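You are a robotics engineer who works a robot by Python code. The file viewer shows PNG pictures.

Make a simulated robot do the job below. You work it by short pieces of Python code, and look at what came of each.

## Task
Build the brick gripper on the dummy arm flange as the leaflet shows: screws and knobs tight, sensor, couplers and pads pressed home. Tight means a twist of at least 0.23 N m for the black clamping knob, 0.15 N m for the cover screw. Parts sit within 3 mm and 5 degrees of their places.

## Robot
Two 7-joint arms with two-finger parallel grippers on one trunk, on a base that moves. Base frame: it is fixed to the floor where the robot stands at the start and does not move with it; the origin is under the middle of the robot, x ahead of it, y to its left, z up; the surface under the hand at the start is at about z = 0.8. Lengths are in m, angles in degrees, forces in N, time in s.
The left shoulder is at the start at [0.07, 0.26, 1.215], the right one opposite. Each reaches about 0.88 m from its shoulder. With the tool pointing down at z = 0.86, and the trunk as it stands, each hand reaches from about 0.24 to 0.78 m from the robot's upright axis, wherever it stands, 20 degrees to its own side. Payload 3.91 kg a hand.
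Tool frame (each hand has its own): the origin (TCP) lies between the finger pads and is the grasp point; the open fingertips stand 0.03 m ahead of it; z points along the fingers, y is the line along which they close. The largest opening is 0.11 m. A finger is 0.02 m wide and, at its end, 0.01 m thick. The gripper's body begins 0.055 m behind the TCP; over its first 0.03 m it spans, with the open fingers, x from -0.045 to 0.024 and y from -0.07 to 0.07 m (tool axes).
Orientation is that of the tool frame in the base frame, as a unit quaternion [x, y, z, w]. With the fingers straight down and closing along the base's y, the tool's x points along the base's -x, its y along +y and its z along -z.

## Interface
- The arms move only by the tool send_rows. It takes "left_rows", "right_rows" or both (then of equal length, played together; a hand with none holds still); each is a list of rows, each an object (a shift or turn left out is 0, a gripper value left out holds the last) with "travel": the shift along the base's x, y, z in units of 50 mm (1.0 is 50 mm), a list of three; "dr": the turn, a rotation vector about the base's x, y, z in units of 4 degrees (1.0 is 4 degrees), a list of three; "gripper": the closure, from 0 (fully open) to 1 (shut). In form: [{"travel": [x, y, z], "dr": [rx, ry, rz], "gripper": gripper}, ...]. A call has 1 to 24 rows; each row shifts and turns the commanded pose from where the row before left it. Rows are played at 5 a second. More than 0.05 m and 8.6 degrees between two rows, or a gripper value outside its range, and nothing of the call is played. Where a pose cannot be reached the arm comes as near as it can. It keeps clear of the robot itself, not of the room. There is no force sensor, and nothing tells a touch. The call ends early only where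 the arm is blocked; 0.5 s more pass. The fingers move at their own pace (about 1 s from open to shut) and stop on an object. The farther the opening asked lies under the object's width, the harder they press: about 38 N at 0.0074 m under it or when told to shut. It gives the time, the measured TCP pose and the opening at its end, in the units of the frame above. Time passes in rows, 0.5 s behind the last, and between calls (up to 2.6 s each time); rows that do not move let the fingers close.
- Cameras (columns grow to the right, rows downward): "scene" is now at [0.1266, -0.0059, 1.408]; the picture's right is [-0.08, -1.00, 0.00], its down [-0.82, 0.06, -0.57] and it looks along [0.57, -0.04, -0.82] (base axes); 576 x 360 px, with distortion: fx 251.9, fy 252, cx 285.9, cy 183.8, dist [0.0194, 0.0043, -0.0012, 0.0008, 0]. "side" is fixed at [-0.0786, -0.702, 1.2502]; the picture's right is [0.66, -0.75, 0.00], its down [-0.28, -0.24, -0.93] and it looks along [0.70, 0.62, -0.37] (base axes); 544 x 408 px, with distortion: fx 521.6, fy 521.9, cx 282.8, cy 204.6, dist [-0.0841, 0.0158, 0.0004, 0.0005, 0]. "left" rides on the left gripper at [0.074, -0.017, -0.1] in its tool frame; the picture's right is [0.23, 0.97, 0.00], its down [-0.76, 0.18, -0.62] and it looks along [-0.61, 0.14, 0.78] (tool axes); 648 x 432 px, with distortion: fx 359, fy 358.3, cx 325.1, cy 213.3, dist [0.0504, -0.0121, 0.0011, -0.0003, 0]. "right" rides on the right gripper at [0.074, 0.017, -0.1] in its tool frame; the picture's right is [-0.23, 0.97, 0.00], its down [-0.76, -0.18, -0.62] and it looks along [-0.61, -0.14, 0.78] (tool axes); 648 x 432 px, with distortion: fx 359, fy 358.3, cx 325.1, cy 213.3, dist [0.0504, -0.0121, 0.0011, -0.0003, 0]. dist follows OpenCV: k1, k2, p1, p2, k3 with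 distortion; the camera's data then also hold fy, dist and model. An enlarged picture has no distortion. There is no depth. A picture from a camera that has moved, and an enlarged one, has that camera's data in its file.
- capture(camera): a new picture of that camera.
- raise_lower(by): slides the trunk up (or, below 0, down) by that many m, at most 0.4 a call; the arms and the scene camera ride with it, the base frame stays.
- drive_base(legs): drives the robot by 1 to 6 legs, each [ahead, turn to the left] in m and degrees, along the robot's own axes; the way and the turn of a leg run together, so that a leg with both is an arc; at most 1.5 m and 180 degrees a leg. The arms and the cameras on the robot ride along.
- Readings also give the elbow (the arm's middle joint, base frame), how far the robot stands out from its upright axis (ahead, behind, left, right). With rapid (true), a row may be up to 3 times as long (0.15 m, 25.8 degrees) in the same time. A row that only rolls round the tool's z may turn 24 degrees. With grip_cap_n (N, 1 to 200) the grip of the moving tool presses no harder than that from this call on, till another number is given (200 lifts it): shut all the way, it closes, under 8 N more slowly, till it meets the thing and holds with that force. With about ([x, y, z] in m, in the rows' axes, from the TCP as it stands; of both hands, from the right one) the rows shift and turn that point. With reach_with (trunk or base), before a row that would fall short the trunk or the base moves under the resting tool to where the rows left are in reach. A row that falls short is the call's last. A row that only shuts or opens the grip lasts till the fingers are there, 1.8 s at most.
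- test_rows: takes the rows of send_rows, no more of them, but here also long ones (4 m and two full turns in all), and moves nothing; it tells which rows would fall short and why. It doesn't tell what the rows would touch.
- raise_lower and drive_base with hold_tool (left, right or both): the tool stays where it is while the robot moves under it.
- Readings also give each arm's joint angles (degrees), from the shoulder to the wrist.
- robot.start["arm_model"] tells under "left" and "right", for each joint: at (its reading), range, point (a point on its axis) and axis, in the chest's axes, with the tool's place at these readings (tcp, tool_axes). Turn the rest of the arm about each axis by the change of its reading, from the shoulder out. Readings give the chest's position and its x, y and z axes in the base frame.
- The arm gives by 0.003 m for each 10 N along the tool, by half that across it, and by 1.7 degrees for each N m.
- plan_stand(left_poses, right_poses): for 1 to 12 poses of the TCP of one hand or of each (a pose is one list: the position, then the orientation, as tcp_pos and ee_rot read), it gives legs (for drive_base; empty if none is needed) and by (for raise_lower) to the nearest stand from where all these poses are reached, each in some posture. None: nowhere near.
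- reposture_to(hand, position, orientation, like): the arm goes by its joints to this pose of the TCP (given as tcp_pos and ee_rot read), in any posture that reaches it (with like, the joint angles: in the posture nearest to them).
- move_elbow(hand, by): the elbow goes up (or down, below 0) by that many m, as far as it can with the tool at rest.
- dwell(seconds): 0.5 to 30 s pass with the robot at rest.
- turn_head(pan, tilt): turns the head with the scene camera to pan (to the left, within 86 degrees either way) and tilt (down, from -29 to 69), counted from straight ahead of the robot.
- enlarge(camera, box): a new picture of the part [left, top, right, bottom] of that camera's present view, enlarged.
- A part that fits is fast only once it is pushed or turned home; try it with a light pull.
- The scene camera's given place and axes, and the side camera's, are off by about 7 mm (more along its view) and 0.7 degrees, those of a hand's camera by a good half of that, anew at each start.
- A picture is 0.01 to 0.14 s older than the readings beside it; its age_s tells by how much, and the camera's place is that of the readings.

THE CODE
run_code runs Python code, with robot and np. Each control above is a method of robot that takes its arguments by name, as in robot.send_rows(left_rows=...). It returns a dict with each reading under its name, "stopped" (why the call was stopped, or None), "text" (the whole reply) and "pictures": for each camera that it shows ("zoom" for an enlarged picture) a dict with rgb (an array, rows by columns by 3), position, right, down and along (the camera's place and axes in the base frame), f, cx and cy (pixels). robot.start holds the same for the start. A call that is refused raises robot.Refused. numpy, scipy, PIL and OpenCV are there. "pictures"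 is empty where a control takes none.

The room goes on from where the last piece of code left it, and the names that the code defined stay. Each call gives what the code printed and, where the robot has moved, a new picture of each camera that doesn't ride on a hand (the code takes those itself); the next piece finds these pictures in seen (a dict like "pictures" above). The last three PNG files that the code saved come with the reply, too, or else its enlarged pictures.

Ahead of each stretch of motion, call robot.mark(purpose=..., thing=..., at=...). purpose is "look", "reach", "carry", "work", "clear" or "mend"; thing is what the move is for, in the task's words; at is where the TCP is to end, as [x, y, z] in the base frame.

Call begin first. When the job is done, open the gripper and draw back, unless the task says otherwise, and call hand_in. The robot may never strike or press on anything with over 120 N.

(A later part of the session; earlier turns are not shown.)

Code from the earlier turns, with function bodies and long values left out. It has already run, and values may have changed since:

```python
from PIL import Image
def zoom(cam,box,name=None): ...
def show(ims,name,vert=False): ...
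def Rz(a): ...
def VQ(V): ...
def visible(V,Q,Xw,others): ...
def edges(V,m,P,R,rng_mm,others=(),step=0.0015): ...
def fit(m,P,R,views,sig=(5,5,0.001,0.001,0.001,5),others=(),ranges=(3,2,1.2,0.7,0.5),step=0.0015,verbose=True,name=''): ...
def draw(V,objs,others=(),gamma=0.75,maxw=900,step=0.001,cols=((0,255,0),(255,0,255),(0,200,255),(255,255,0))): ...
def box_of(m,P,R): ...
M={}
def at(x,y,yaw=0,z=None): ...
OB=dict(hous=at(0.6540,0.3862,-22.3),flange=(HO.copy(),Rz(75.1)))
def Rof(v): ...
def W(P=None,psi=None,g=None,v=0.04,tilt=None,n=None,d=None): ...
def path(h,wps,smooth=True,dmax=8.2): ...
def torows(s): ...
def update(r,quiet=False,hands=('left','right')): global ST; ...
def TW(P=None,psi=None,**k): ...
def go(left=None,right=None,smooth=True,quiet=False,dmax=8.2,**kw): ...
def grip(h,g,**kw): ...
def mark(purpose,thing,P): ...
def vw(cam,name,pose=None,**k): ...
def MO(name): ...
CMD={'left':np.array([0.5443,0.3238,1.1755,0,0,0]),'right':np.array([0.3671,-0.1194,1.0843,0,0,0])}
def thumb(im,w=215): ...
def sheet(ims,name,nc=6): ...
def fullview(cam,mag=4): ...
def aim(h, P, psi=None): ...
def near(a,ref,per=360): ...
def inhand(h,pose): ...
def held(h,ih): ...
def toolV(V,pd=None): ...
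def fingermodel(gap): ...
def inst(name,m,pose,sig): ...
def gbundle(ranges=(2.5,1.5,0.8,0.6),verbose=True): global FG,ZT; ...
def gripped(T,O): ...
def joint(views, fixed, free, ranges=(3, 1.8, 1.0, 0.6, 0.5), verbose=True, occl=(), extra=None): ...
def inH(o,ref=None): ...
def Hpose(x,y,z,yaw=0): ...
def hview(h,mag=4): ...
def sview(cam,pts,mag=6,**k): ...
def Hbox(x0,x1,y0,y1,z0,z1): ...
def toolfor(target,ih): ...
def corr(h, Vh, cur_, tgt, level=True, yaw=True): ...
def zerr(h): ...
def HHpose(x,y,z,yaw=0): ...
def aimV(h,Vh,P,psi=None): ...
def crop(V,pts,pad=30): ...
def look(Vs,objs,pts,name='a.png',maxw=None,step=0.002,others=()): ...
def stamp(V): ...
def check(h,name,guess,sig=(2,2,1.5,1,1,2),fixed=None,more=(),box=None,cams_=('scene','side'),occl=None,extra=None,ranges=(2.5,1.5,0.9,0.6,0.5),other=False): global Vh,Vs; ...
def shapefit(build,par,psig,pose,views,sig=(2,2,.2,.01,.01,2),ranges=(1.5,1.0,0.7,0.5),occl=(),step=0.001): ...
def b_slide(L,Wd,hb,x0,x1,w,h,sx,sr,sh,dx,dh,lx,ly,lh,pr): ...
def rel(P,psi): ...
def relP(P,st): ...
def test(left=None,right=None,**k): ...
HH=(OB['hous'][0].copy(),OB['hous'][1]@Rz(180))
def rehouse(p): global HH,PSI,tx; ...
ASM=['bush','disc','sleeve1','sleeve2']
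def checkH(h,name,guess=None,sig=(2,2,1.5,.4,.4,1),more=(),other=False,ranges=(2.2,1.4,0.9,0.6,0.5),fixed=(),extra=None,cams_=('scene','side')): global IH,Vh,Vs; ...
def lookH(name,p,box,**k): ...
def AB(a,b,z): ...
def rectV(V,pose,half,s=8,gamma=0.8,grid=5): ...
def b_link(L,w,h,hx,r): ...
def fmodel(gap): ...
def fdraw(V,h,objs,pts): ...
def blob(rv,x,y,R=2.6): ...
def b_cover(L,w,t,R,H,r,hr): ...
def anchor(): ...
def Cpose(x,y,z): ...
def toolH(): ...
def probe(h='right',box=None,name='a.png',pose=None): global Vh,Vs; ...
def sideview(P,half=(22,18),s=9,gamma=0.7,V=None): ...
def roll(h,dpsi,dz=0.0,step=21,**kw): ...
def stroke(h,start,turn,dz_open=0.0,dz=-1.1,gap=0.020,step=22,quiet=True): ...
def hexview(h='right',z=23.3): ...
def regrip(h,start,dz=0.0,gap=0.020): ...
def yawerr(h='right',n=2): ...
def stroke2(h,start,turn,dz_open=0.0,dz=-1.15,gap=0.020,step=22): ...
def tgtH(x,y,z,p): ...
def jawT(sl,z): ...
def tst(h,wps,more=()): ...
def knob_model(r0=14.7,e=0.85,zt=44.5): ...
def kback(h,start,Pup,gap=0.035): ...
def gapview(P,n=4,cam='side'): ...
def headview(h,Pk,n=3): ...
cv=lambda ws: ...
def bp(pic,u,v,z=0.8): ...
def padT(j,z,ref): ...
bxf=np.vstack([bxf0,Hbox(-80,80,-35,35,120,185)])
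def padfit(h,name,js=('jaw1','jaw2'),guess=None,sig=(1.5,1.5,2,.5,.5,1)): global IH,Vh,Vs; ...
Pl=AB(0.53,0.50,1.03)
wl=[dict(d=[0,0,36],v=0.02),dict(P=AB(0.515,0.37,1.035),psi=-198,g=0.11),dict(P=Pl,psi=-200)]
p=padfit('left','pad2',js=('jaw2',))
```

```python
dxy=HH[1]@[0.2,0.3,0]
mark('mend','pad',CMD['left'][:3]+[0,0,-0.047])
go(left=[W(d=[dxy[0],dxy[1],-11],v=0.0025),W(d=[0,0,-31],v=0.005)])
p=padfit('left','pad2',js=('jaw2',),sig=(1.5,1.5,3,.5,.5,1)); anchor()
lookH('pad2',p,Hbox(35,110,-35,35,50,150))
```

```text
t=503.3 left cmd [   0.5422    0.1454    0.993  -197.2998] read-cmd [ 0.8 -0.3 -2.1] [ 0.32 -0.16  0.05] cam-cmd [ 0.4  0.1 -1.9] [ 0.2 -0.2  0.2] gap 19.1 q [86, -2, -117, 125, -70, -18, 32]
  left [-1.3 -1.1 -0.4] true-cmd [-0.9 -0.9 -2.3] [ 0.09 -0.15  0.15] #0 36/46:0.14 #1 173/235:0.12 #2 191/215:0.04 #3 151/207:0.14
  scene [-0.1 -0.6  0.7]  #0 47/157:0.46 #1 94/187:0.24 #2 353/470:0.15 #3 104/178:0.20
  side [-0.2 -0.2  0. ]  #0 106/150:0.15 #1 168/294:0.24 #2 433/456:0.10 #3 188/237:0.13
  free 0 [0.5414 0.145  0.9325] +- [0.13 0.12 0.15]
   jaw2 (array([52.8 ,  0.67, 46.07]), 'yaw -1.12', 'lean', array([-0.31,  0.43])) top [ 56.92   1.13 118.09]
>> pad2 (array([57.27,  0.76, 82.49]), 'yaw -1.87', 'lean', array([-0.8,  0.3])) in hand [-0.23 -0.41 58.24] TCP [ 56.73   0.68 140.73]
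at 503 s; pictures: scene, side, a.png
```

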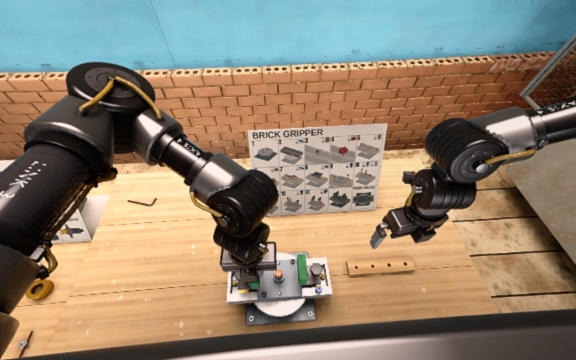

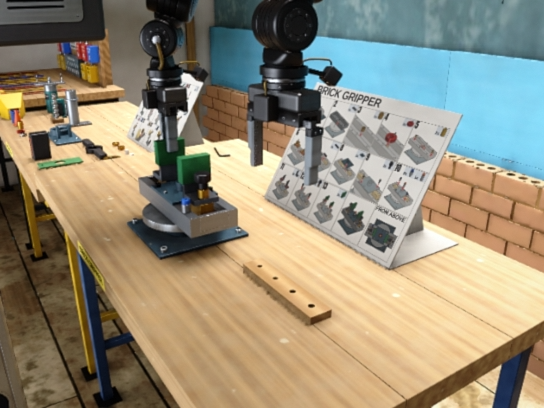

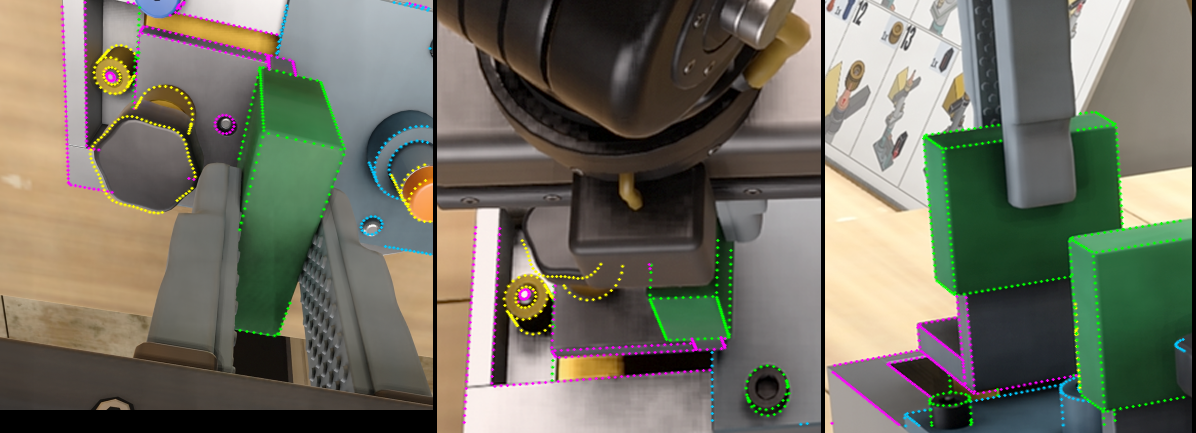

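```python
go(left=[W(d=[0,0,-13.8],v=0.0025)])
p=padfit('left','pad2',js=('jaw2',),sig=(1.5,1.5,3,.5,.5,1)); anchor()
lookH('pad2',p,Hbox(35,110,-35,35,50,150))
```

```text
t=505.0 left cmd [   0.5422    0.1454    0.9792 -197.2998] read-cmd [-0.  -1.1  7. ] [ 0.38 -0.52  0.16] cam-cmd [ 0.5 -0.1  7.2] [ 0.23 -0.32  0.29] gap 19.1 q [85, -2, -117, 124, -70, -19, 32]
  left [-1.5 -0.9 -1.1] true-cmd [-1.  -1.1  6.1] [ 0.17 -0.43  0.21] #0 40/45:0.11 #1 164/234:0.13 #2 197/217:0.04 #3 149/194:0.12
  scene [-0.2 -0.6  0.6]  #0 43/157:0.44 #1 106/187:0.20 #2 346/468:0.17 #3 72/169:0.32
  side [-0.2 -0.2  0. ]  #0 104/150:0.14 #1 163/289:0.28 #2 435/456:0.10 #3 170/227:0.17
  free 0 [0.5415 0.1449 0.927 ] +- [0.13 0.12 0.15]
   jaw2 (array([52.76,  0.7 , 46.04]), 'yaw -1.17', 'lean', array([-0.33,  0.54])) top [ 56.84   1.28 118.06]
>> pad2 (array([57.22,  0.58, 76.97]), 'yaw -1.69', 'lean', array([-0.88,  0.38])) in hand [-0.24 -0.38 58.32] TCP [ 56.56   0.73 135.29]
at 505 s; pictures: scene, side, a.png
```

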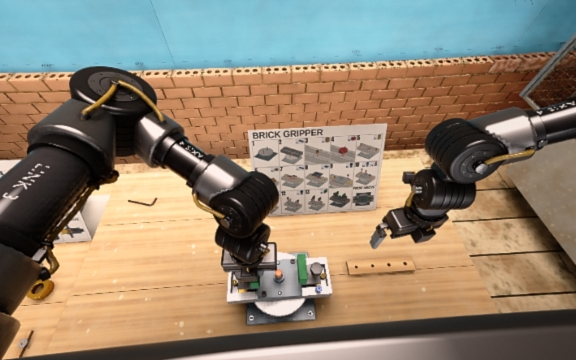

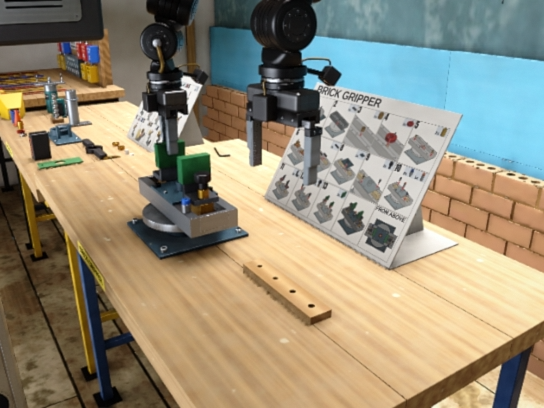

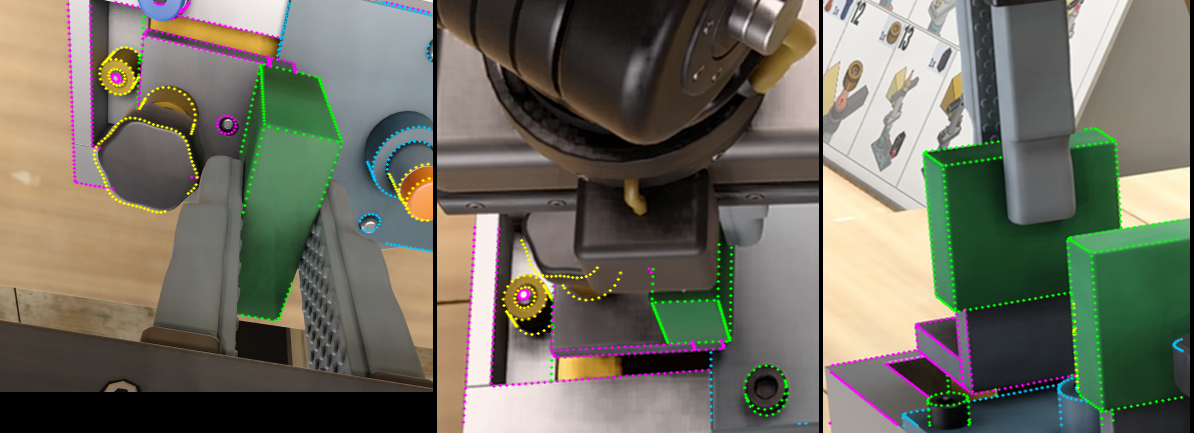

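```python
mark('work','pad',CMD['left'][:3]+[0,0,0.0085])
go(left=[W(d=[0,0,7.0],v=0.004),W(d=[0,0,2.8],v=0.0014)])
p=padfit('left','pad2',js=('jaw2',),sig=(1.5,1.5,3,.5,.5,1)); anchor()
lookH('pad2',p,Hbox(35,110,-35,35,50,150))
```

```text
t=506.3 left cmd [   0.5422    0.1454    0.989  -197.2998] read-cmd [ 0.1 -1.1 -2.8] [ 0.19 -0.26  0.28] cam-cmd [ 0.6 -0.1 -2.6] [ 0.19 -0.23  0.3 ] gap 19.1 q [86, -2, -118, 125, -70, -19, 32]
  left [-1.4 -0.8 -1. ] true-cmd [-0.8 -0.9 -3.6] [ 0.08 -0.26  0.25] #0 38/44:0.13 #1 173/234:0.14 #2 195/218:0.05 #3 155/194:0.13
  scene [-0.  -0.5  0.6]  #0 51/157:0.45 #1 102/187:0.19 #2 315/468:0.20 #3 86/166:0.25
  side [-0.2 -0.2  0. ]  #0 106/150:0.13 #1 165/290:0.25 #2 434/456:0.10 #3 169/227:0.17
  free 0 [0.5416 0.145  0.9271] +- [0.13 0.12 0.15]
   jaw2 (array([52.83,  0.65, 46.08]), 'yaw -1.19', 'lean', array([-0.34,  0.62])) top [ 56.9    1.34 118.1 ]
>> pad2 (array([57.31,  0.53, 77.04]), 'yaw -1.65', 'lean', array([-0.79,  0.34])) in hand [-0.25 -0.37 58.39] TCP [ 56.79   0.53 135.43]
at 506 s; pictures: scene, side, a.png
```

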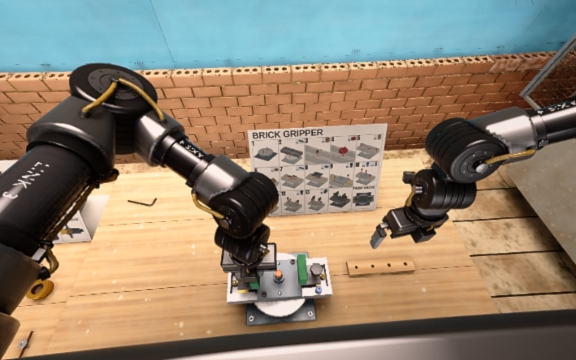

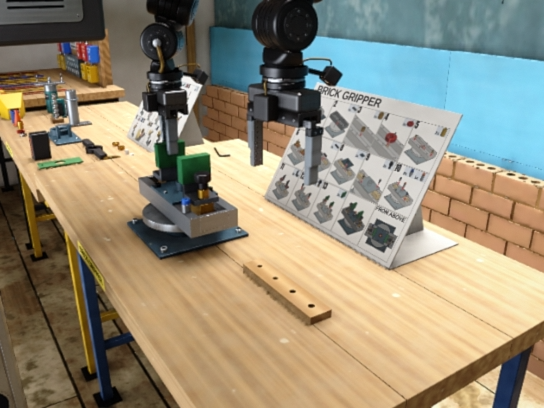

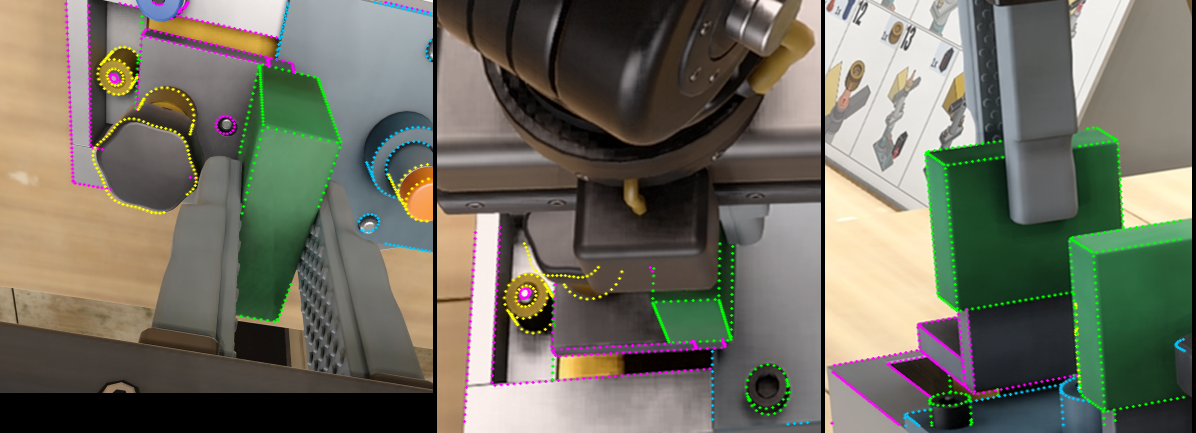

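```python
OB['pad2']=p; ASM.append('pad2')
mark('clear','pad',Pl)
go(left=[W(d=[0,0,-1.5],n=1),W(g=0.030,n=1)],smooth=False,quiet=True)
go(left=[W(**w) for w in wl])
Vs=[V for V in [sview('scene',bxf),sview('side',bxf),sview('left',bxf),sview('right',bxf)] if V is not None]
print(len(Vs))
names=['jaw1','jaw2','knob1','knob2','pad1','pad2','sensor','coupler1','coupler2','cover']
sg={'jaw':(1,1,1,.5,.5,1),'knob':(1,1,1,.01,.01,3),'pad':(1,1,1,.5,.5,1),'sensor':(.5,.5,1,.01,.01,.01),'coupler':(.5,.5,1,.01,.01,.01),'cover':(.5,.5,.5,.05,.05,.5)}
free=[(M['hous'],OB['hous'],(.5,.5,.15,.03,.03,.4))]+[(M[n.rstrip('12')],OB[n],sg[n.rstrip('12')]) for n in names]
o=joint(Vs[:2],[MO('flange')],free,ranges=(2.0,1.3,0.9,0.6,0.5),occl=[MO(n) for n in ASM if n not in names],verbose=False)
for n,q in zip(['hous']+names,o): print(n,inH(q,HH))
zs=zoom('scene',[215,235,345,335]); zd=zoom('side',[115,135,265,270])
show([zs['rgb'],zd['rgb']],'a.png')
```

```text
t=509.8 left cmd [   0.6407    0.3469    1.03   -200.    ] read-cmd [ 0.3 -0.2 -3. ] [0.13 0.09 0.3 ] cam-cmd [ 0.   0.7 -2.8] [0.07 0.08 0.43] gap 109.6 q [94, 41, -120, 136, -68, -18, -4]
4
hous (array([ 0.1 , -0.1 ,  0.02]), 'yaw 179.94', 'lean', array([ 0., -0.]))
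jaw1 (array([-54.52,  -0.35,  46.71]), 'yaw 178.80', 'lean', array([-0.35,  0.56]))
jaw2 (array([52.91,  0.67, 46.18]), 'yaw -0.92', 'lean', array([-0.41,  0.25]))
knob1 (array([-94.85,   0.7 ,  56.92]), 'yaw -31.08', 'lean', array([0.  , 0.03]))
knob2 (array([93.38, -0.33, 56.77]), 'yaw -96.38', 'lean', array([0.11, 0.11]))
pad1 (array([-58.49,  -0.04,  76.67]), 'yaw -0.51', 'lean', array([0.16, 0.05]))
pad2 (array([57.  ,  0.78, 76.84]), 'yaw -2.07', 'lean', array([-0.66,  0.26]))
sensor (array([ 0.04,  0.43, 42.55]), 'yaw -75.13', 'lean', array([0., 0.]))
coupler1 (array([100.11, -38.89,  36.67]), 'yaw -75.99', 'lean', array([0.06, 0.78]))
coupler2 (array([-99.93,  38.66,  36.48]), 'yaw -75.13', 'lean', array([-0., -0.]))
cover (array([ 0.05,  0.17, 36.2 ]), 'yaw -0.05', 'lean', array([-0.04, -0.09]))
at 510 s; pictures: scene, side, a.png
```

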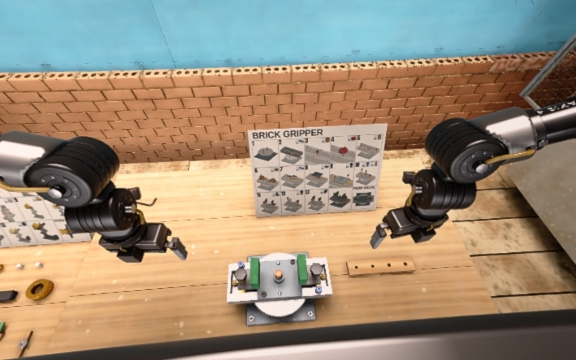

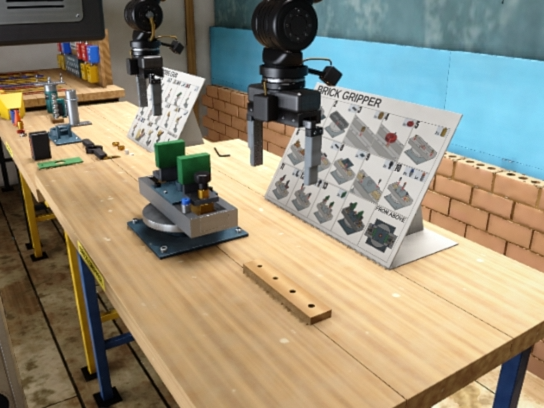

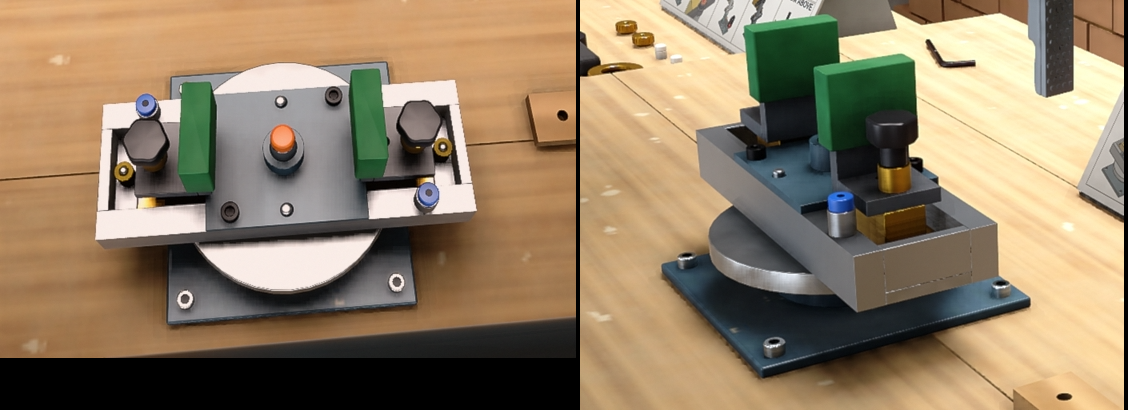

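```python
res=[]
for rep in range(3):
    Vs=[V for V in [sview('scene',bxf),sview('side',bxf),sview('left',bxf),sview('right',bxf)] if V is not None]
    names=['jaw1','jaw2','knob1','knob2','pad1','pad2','slide1','slide2']
    sg['slide']=(1.5,1.5,.3,.05,.05,.5)
    if rep==0:
        G={n:OB[n] for n in names}
        G['slide1']=(HHpose(74.2,0.1,8.2)[0],HH[1]@Rz(179.7)); G['slide2']=(HHpose(-75.4,0.2,8.2)[0],HH[1]@Rz(-0.3))
        G['knob2']=(HHpose(93.7,0,56.7)[0],OB['knob2'][1])
    free=[(M['hous'],OB['hous'],(.5,.5,.15,.03,.03,.4))]+[(M[n.rstrip('12')],G[n],sg[n.rstrip('12')]) for n in names]
    o=joint(Vs,[MO('flange'),MO('cover'),MO('coupler1'),MO('coupler2')],free,ranges=(2.0,1.3,0.9,0.6,0.5),occl=[MO(n) for n in ASM if n not in names+['cover','coupler1','coupler2']],verbose=False)
    G={n:q for n,q in zip(names,o[1:])}
    res.append([inH(q,HH)[0] for q in o])
for n,r_,s_ in zip(['hous']+names,np.mean(res,0),np.std(res,0)): print(n,np.round(r_,2),np.round(s_,2))
look(Vs,[(M[n.rstrip('12')],G[n]) for n in names],Hbox(-135,135,-50,50,0,130),name='a.png',maxw=420)
print(M['slide'].box,M['slide'].cyl); print(M['link'].cyl,M['link'].circ); print(M['disc'].cyl)
z=zoom('side',[362,212,402,256]); Image.fromarray(z['rgb']).save('b.png')
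z2=zoom('scene',[345,185,383,212]); Image.fromarray(z2['rgb']).save('c.png')
```

```text
hous [ 0.01 -0.06  0.07] [0. 0. 0.]
jaw1 [-54.44  -0.28  46.08] [0.03 0.11 0.05]
jaw2 [52.53  0.62 46.13] [0.05 0.05 0.01]
knob1 [-95.13   0.48  56.42] [0.   0.   0.01]
knob2 [93.49 -0.43 56.28] [0.   0.   0.02]
pad1 [-58.4   -0.2   76.57] [0.13 0.02 0.03]
pad2 [56.81  0.73 76.81] [0.05 0.02 0.01]
slide1 [73.64 -0.34  8.53] [0.07 0.03 0.09]
slide2 [-75.09   0.29   8.05] [0.   0.   0.01]
[(array([-0.0363, -0.028 ,  0.    ]), array([0.0363, 0.028 , 0.0114])), (array([-0.0325, -0.0138,  0.0114]), array([0.0129, 0.0138, 0.0375]))] [array([-0.02  ,  0.    ,  0.0039,  0.0375,  0.0591]), array([-0.02  ,  0.    ,  0.003 ,  0.0375,  0.06  ]), array([0.001 , 0.    , 0.003 , 0.0375, 0.0451]), array([0.001 , 0.    , 0.0017, 0.0375, 0.0464]), array([ 0.0275, -0.0187,  0.003 ,  0.0114,  0.0227]), array([ 0.0275, -0.0187,  0.0017,  0.0114,  0.024 ])]
[] [array([0.0241, 0.    , 0.0073, 0.0037]), array([-0.0241,  0.    ,  0.0073,  0.0037])]
[array([0.   , 0.   , 0.027, 0.   , 0.012]), array([0.    , 0.0185, 0.0029, 0.012 , 0.0227]), array([0.    , 0.0185, 0.0015, 0.012 , 0.024 ]), array([ 0.    , -0.0185,  0.0029,  0.012 ,  0.0227]), array([ 0.    , -0.0185,  0.0015,  0.012 ,  0.024 ])]
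at 510 s; pictures: a.png, b.png, c.png
```

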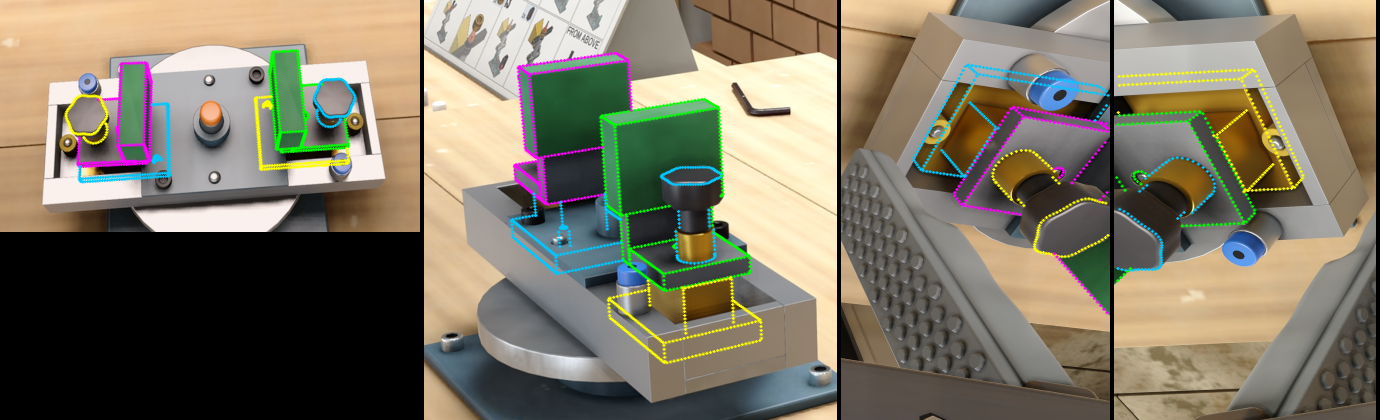

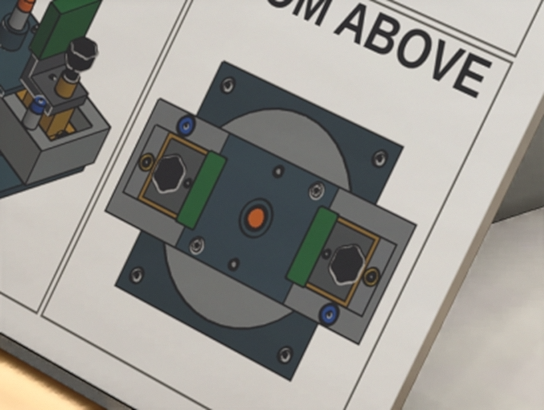

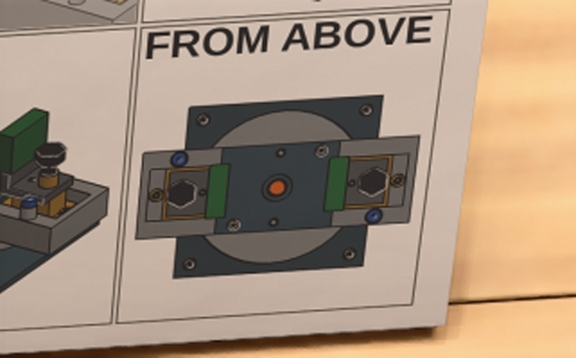

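```python
for n in names: OB[n]=G[n]
Pk=HHpose(93.5,-0.3,123.5)[0]+[0.0007,0.0007,0.0018]
wl=[dict(P=HHpose(180,-10,182)[0],psi=-150,g=0.042),dict(P=Pk+[0,0,0.04],psi=-111.4,v=0.03),dict(P=Pk+[0,0,0.016],v=0.012)]
tst('left',wl,[dict(P=Pk)])
mark('mend','slide',Pk)
go(left=[W(**w) for w in wl])
p=checkH('left','knob2',guess=OB['knob2'],sig=(.7,.7,.3,.05,.05,3),more=['jaw2','pad2'],fixed=['jaw1','pad1']); anchor()
lookH('knob2',p,Hbox(40,135,-45,45,45,130))
print(toolH())
```

```text
every row is in reach
t=513.4 left cmd [   0.5524    0.1804    0.9912 -111.4   ] read-cmd [ 0.9 -1.6 -1.7] [0.09 0.06 0.3 ] cam-cmd [ 1.3  0.  -2.4] [0.27 0.16 0.3 ] gap 42.5 q [87, 3, -121, 129, -67, -21, 116]
  left [-1.6 -1.2  0.1] true-cmd [-0.3 -1.1 -2.3] [0.18 0.07 0.19] #0 66/86:0.12 #3 96/125:0.11 #4 142/158:0.12 #5 183/218:0.14 #6 91/105:0.15
  scene [-0.2 -0.2  1. ]  #0 66/203:0.49 #1 66/193:0.40 #2 170/379:0.33 #3 20/33:0.12 #4 319/412:0.15 #5 82/124:0.17 #6 176/352:0.28
  side [-0.  -0.2 -0. ]  #0 93/150:0.22 #1 203/343:0.20 #2 235/352:0.23 #4 426/456:0.11 #5 162/225:0.16 #6 210/340:0.25
  free 0 [0.5519 0.1796 0.9067] +- [0.11 0.12 0.19]
   jaw2 (array([52.68,  1.08, 46.21]), 'yaw -1.27', 'lean', array([ 0.05, -0.21]))
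   pad2 (array([57.29,  0.6 , 76.53]), 'yaw -2.11', 'lean', array([-0.42,  0.17]))
>> knob2 in housing: (array([93.59, -0.37, 56.74]), 'yaw -95.69', 'lean', array([0.1, 0.1])) in hand: [ 0.05 -0.18 82.23]
[ 93.29  -0.72 139.  ]
at 513 s; pictures: scene, side, a.png
```

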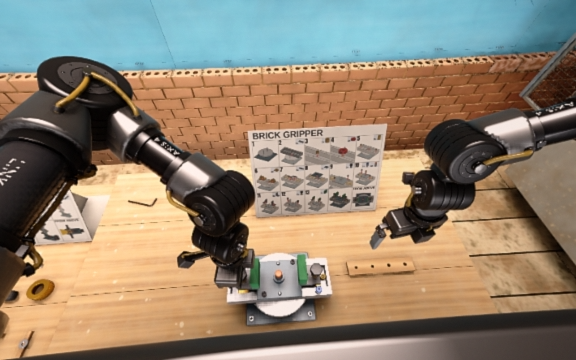

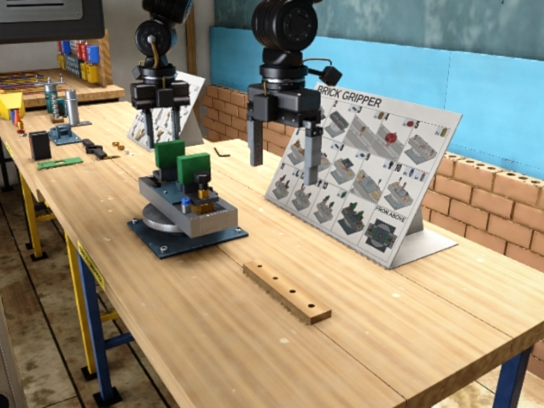

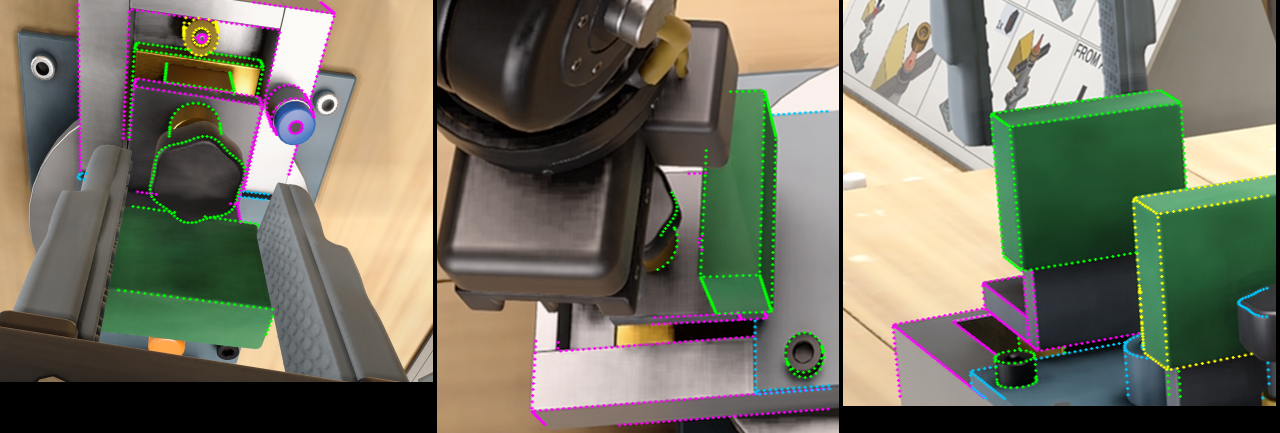

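```python
d1=HH[1]@[0.2,0.3,0]
go(left=[W(d=[d1[0],d1[1],-18],v=0.008,g=0.036)],quiet=True)
grip('left',0.0,grip_cap_n=18)
d2=HH[1]@[2.3,0,0]
go(left=[W(d=[d2[0],d2[1],0],n=3)],smooth=False)
g_=(HHpose(95.5,-0.2,56.6)[0],OB['knob2'][1])
for n in('jaw2','pad2','slide1'): OB[n]=(OB[n][0]+HH[1]@[0.0018,0,0],OB[n][1])
p=checkH('left','knob2',guess=g_,sig=(1.5,1,.3,.05,.05,3),more=['jaw2','pad2','slide1'],fixed=[]); anchor()
lookH('knob2',p,Hbox(40,135,-45,45,10,130))
print(toolH())
```

```text
t=516.0 left cmd [   0.5522    0.1807    0.9732 -111.4   ] read-cmd [ 0.3 -2.4 -2.2] [0.25 0.03 0.21] cam-cmd [ 1.3  0.2 -1.4] [0.29 0.07 0.26] gap 28.3 q [85, 3, -122, 127, -66, -23, 114]
t=516.8 left cmd [   0.5528    0.1829    0.9732 -111.4   ] read-cmd [ 1.  -2.3 -1.6] [0.25 0.03 0.3 ] cam-cmd [-0.5 -2.1 -0.3] [0.11 0.05 0.43] gap 28.3 q [84, 3, -122, 127, -66, -23, 114]
  left [-0.1 -0.4 -2. ] true-cmd [-0.5 -2.5 -2.4] [0.01 0.17 0.34] #0 80/117:0.19 #1 83/113:0.07 #2 160/171:0.10 #3 125/155:0.08 #4 26/35:0.07 #5 225/253:0.08
  scene [-0.2  0.4  1.6]  #0 78/204:0.41 #1 10/10:0.05 #2 283/397:0.10 #3 80/106:0.09 #4 186/334:0.24
  side [-0.2 -0.  -0. ]  #0 107/151:0.11 #2 430/455:0.08 #3 163/226:0.14 #4 210/341:0.24 #5 10/13:0.01
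  free 0 [0.5521 0.1811 0.907 ] +- [0.12 0.13 0.17]
   jaw2 (array([53.48,  1.35, 46.24]), 'yaw -1.04', 'lean', array([ 0.05, -0.21]))
   pad2 (array([58.18,  0.8 , 76.53]), 'yaw -1.73', 'lean', array([-0.42,  0.16]))
   slide1 (array([74.43,  0.01,  8.68]), 'yaw 179.87', 'lean', array([-0.02, -0.  ]))
>> knob2 in housing: (array([94.55, -0.07, 57.09]), 'yaw -95.34', 'lean', array([0.1 , 0.11])) in hand: [ 0.68 -0.16 63.85]
[ 93.9   -0.35 120.93]
at 517 s; pictures: scene, side, a.png
```

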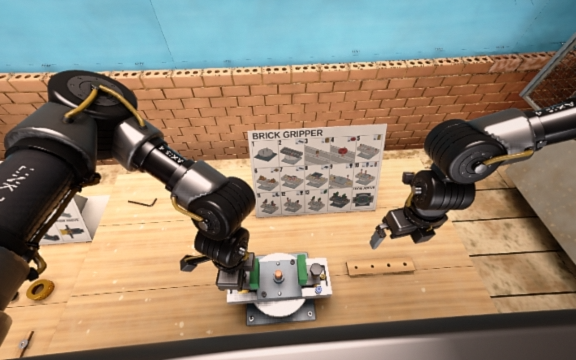

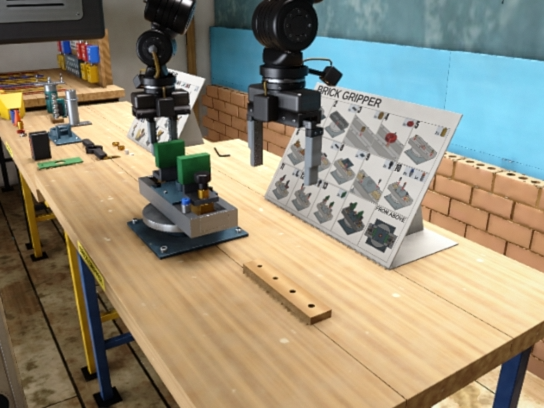

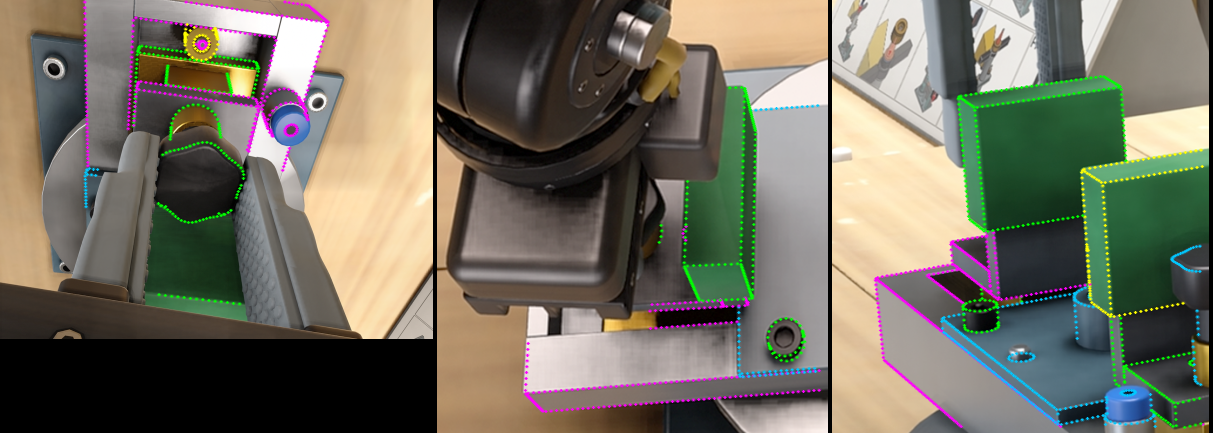

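```python
mark('clear','black clamping knob',Pl)
go(left=[W(g=0.042,n=1)],smooth=False,quiet=True,grip_cap_n=200)
wl=[dict(d=[0,0,42],v=0.02),dict(P=AB(0.515,0.41,1.03),psi=-115,g=0.11),dict(P=Pl,psi=-118)]
tst('left',wl)
go(left=[W(**w) for w in wl])
G={n:OB[n] for n in names}; G['knob2']=p
for rep in range(2):
    Vs=[V for V in [sview('scene',bxf),sview('side',bxf),sview('left',bxf),sview('right',bxf)] if V is not None]
    free=[(M['hous'],OB['hous'],(.5,.5,.15,.03,.03,.4))]+[(M[n.rstrip('12')],G[n],sg[n.rstrip('12')]) for n in names]
    o=joint(Vs,[MO('flange'),MO('cover'),MO('coupler1'),MO('coupler2')],free,ranges=(2.0,1.3,0.9,0.6,0.5),occl=[MO(n) for n in ASM if n not in names+['cover','coupler1','coupler2']],verbose=False)
    G={n:q for n,q in zip(names,o[1:])}
for n,q in zip(['hous']+names,o): print(n,inH(q,HH))
zs=zoom('scene',[215,235,345,335]); zd=zoom('side',[115,135,265,270])
show([zs['rgb'],zd['rgb']],'a.png')
```

```text
every row is in reach
t=520.1 left cmd [   0.6407    0.3469    1.03   -118.    ] read-cmd [ 1.  -0.9 -1.9] [0.1  0.06 0.16] cam-cmd [ 1.2 -0.9 -1.7] [-0.01  0.12  0.29] gap 110.3 q [95, 40, -123, 136, -66, -18, 78]
hous (array([-0.05, -0.08, -0.01]), 'yaw 180.00', 'lean', array([ 0., -0.]))
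jaw1 (array([-54.53,  -0.06,  45.85]), 'yaw 179.79', 'lean', array([ 0.33, -0.53]))
jaw2 (array([53.44,  0.97, 46.06]), 'yaw -0.52', 'lean', array([-0.29, -0.48]))
knob1 (array([-95.13,   0.44,  56.36]), 'yaw -30.55', 'lean', array([0.  , 0.03]))
knob2 (array([93.89,  0.36, 57.19]), 'yaw -95.40', 'lean', array([0.1 , 0.11]))
pad1 (array([-58.27,  -0.01,  76.64]), 'yaw -0.56', 'lean', array([-0.86, -0.08]))
pad2 (array([57.48,  0.96, 76.83]), 'yaw -1.59', 'lean', array([-0.46,  0.23]))
slide1 (array([75.54, -0.39,  9.41]), 'yaw 179.96', 'lean', array([-0.02, -0.03]))
slide2 (array([-75.16,   0.26,   8.05]), 'yaw -0.44', 'lean', array([-0.  ,  0.04]))
at 520 s; pictures: scene, side, a.png
```

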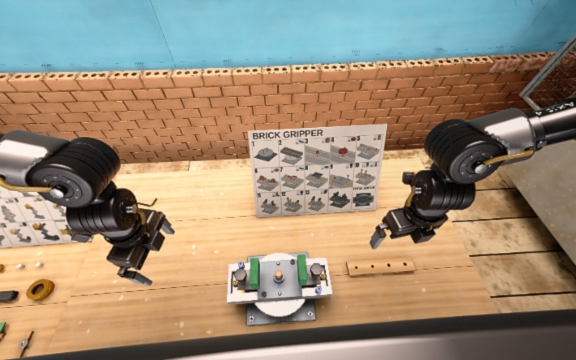

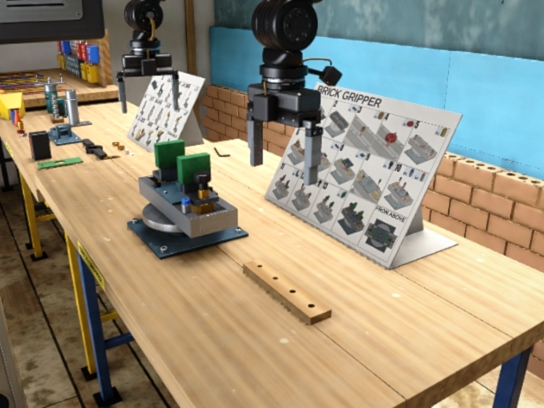

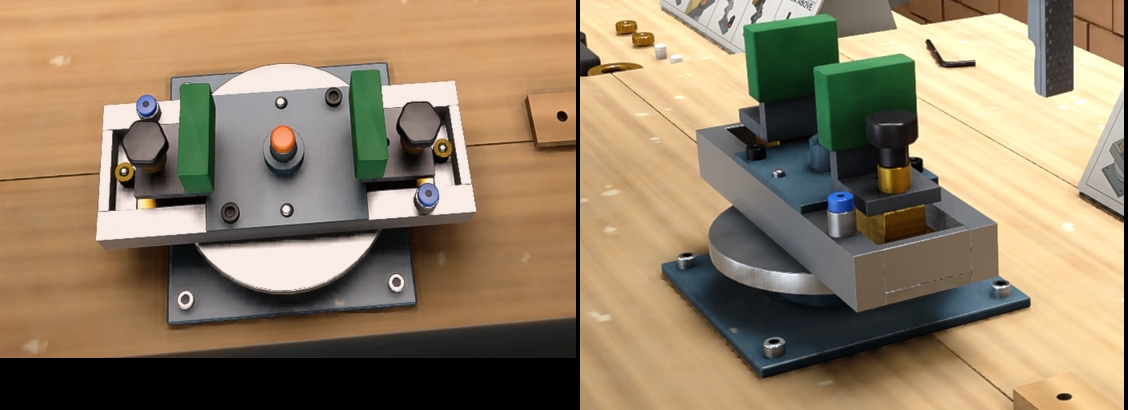

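Request:
hand_in()

```text
Handed in.
```

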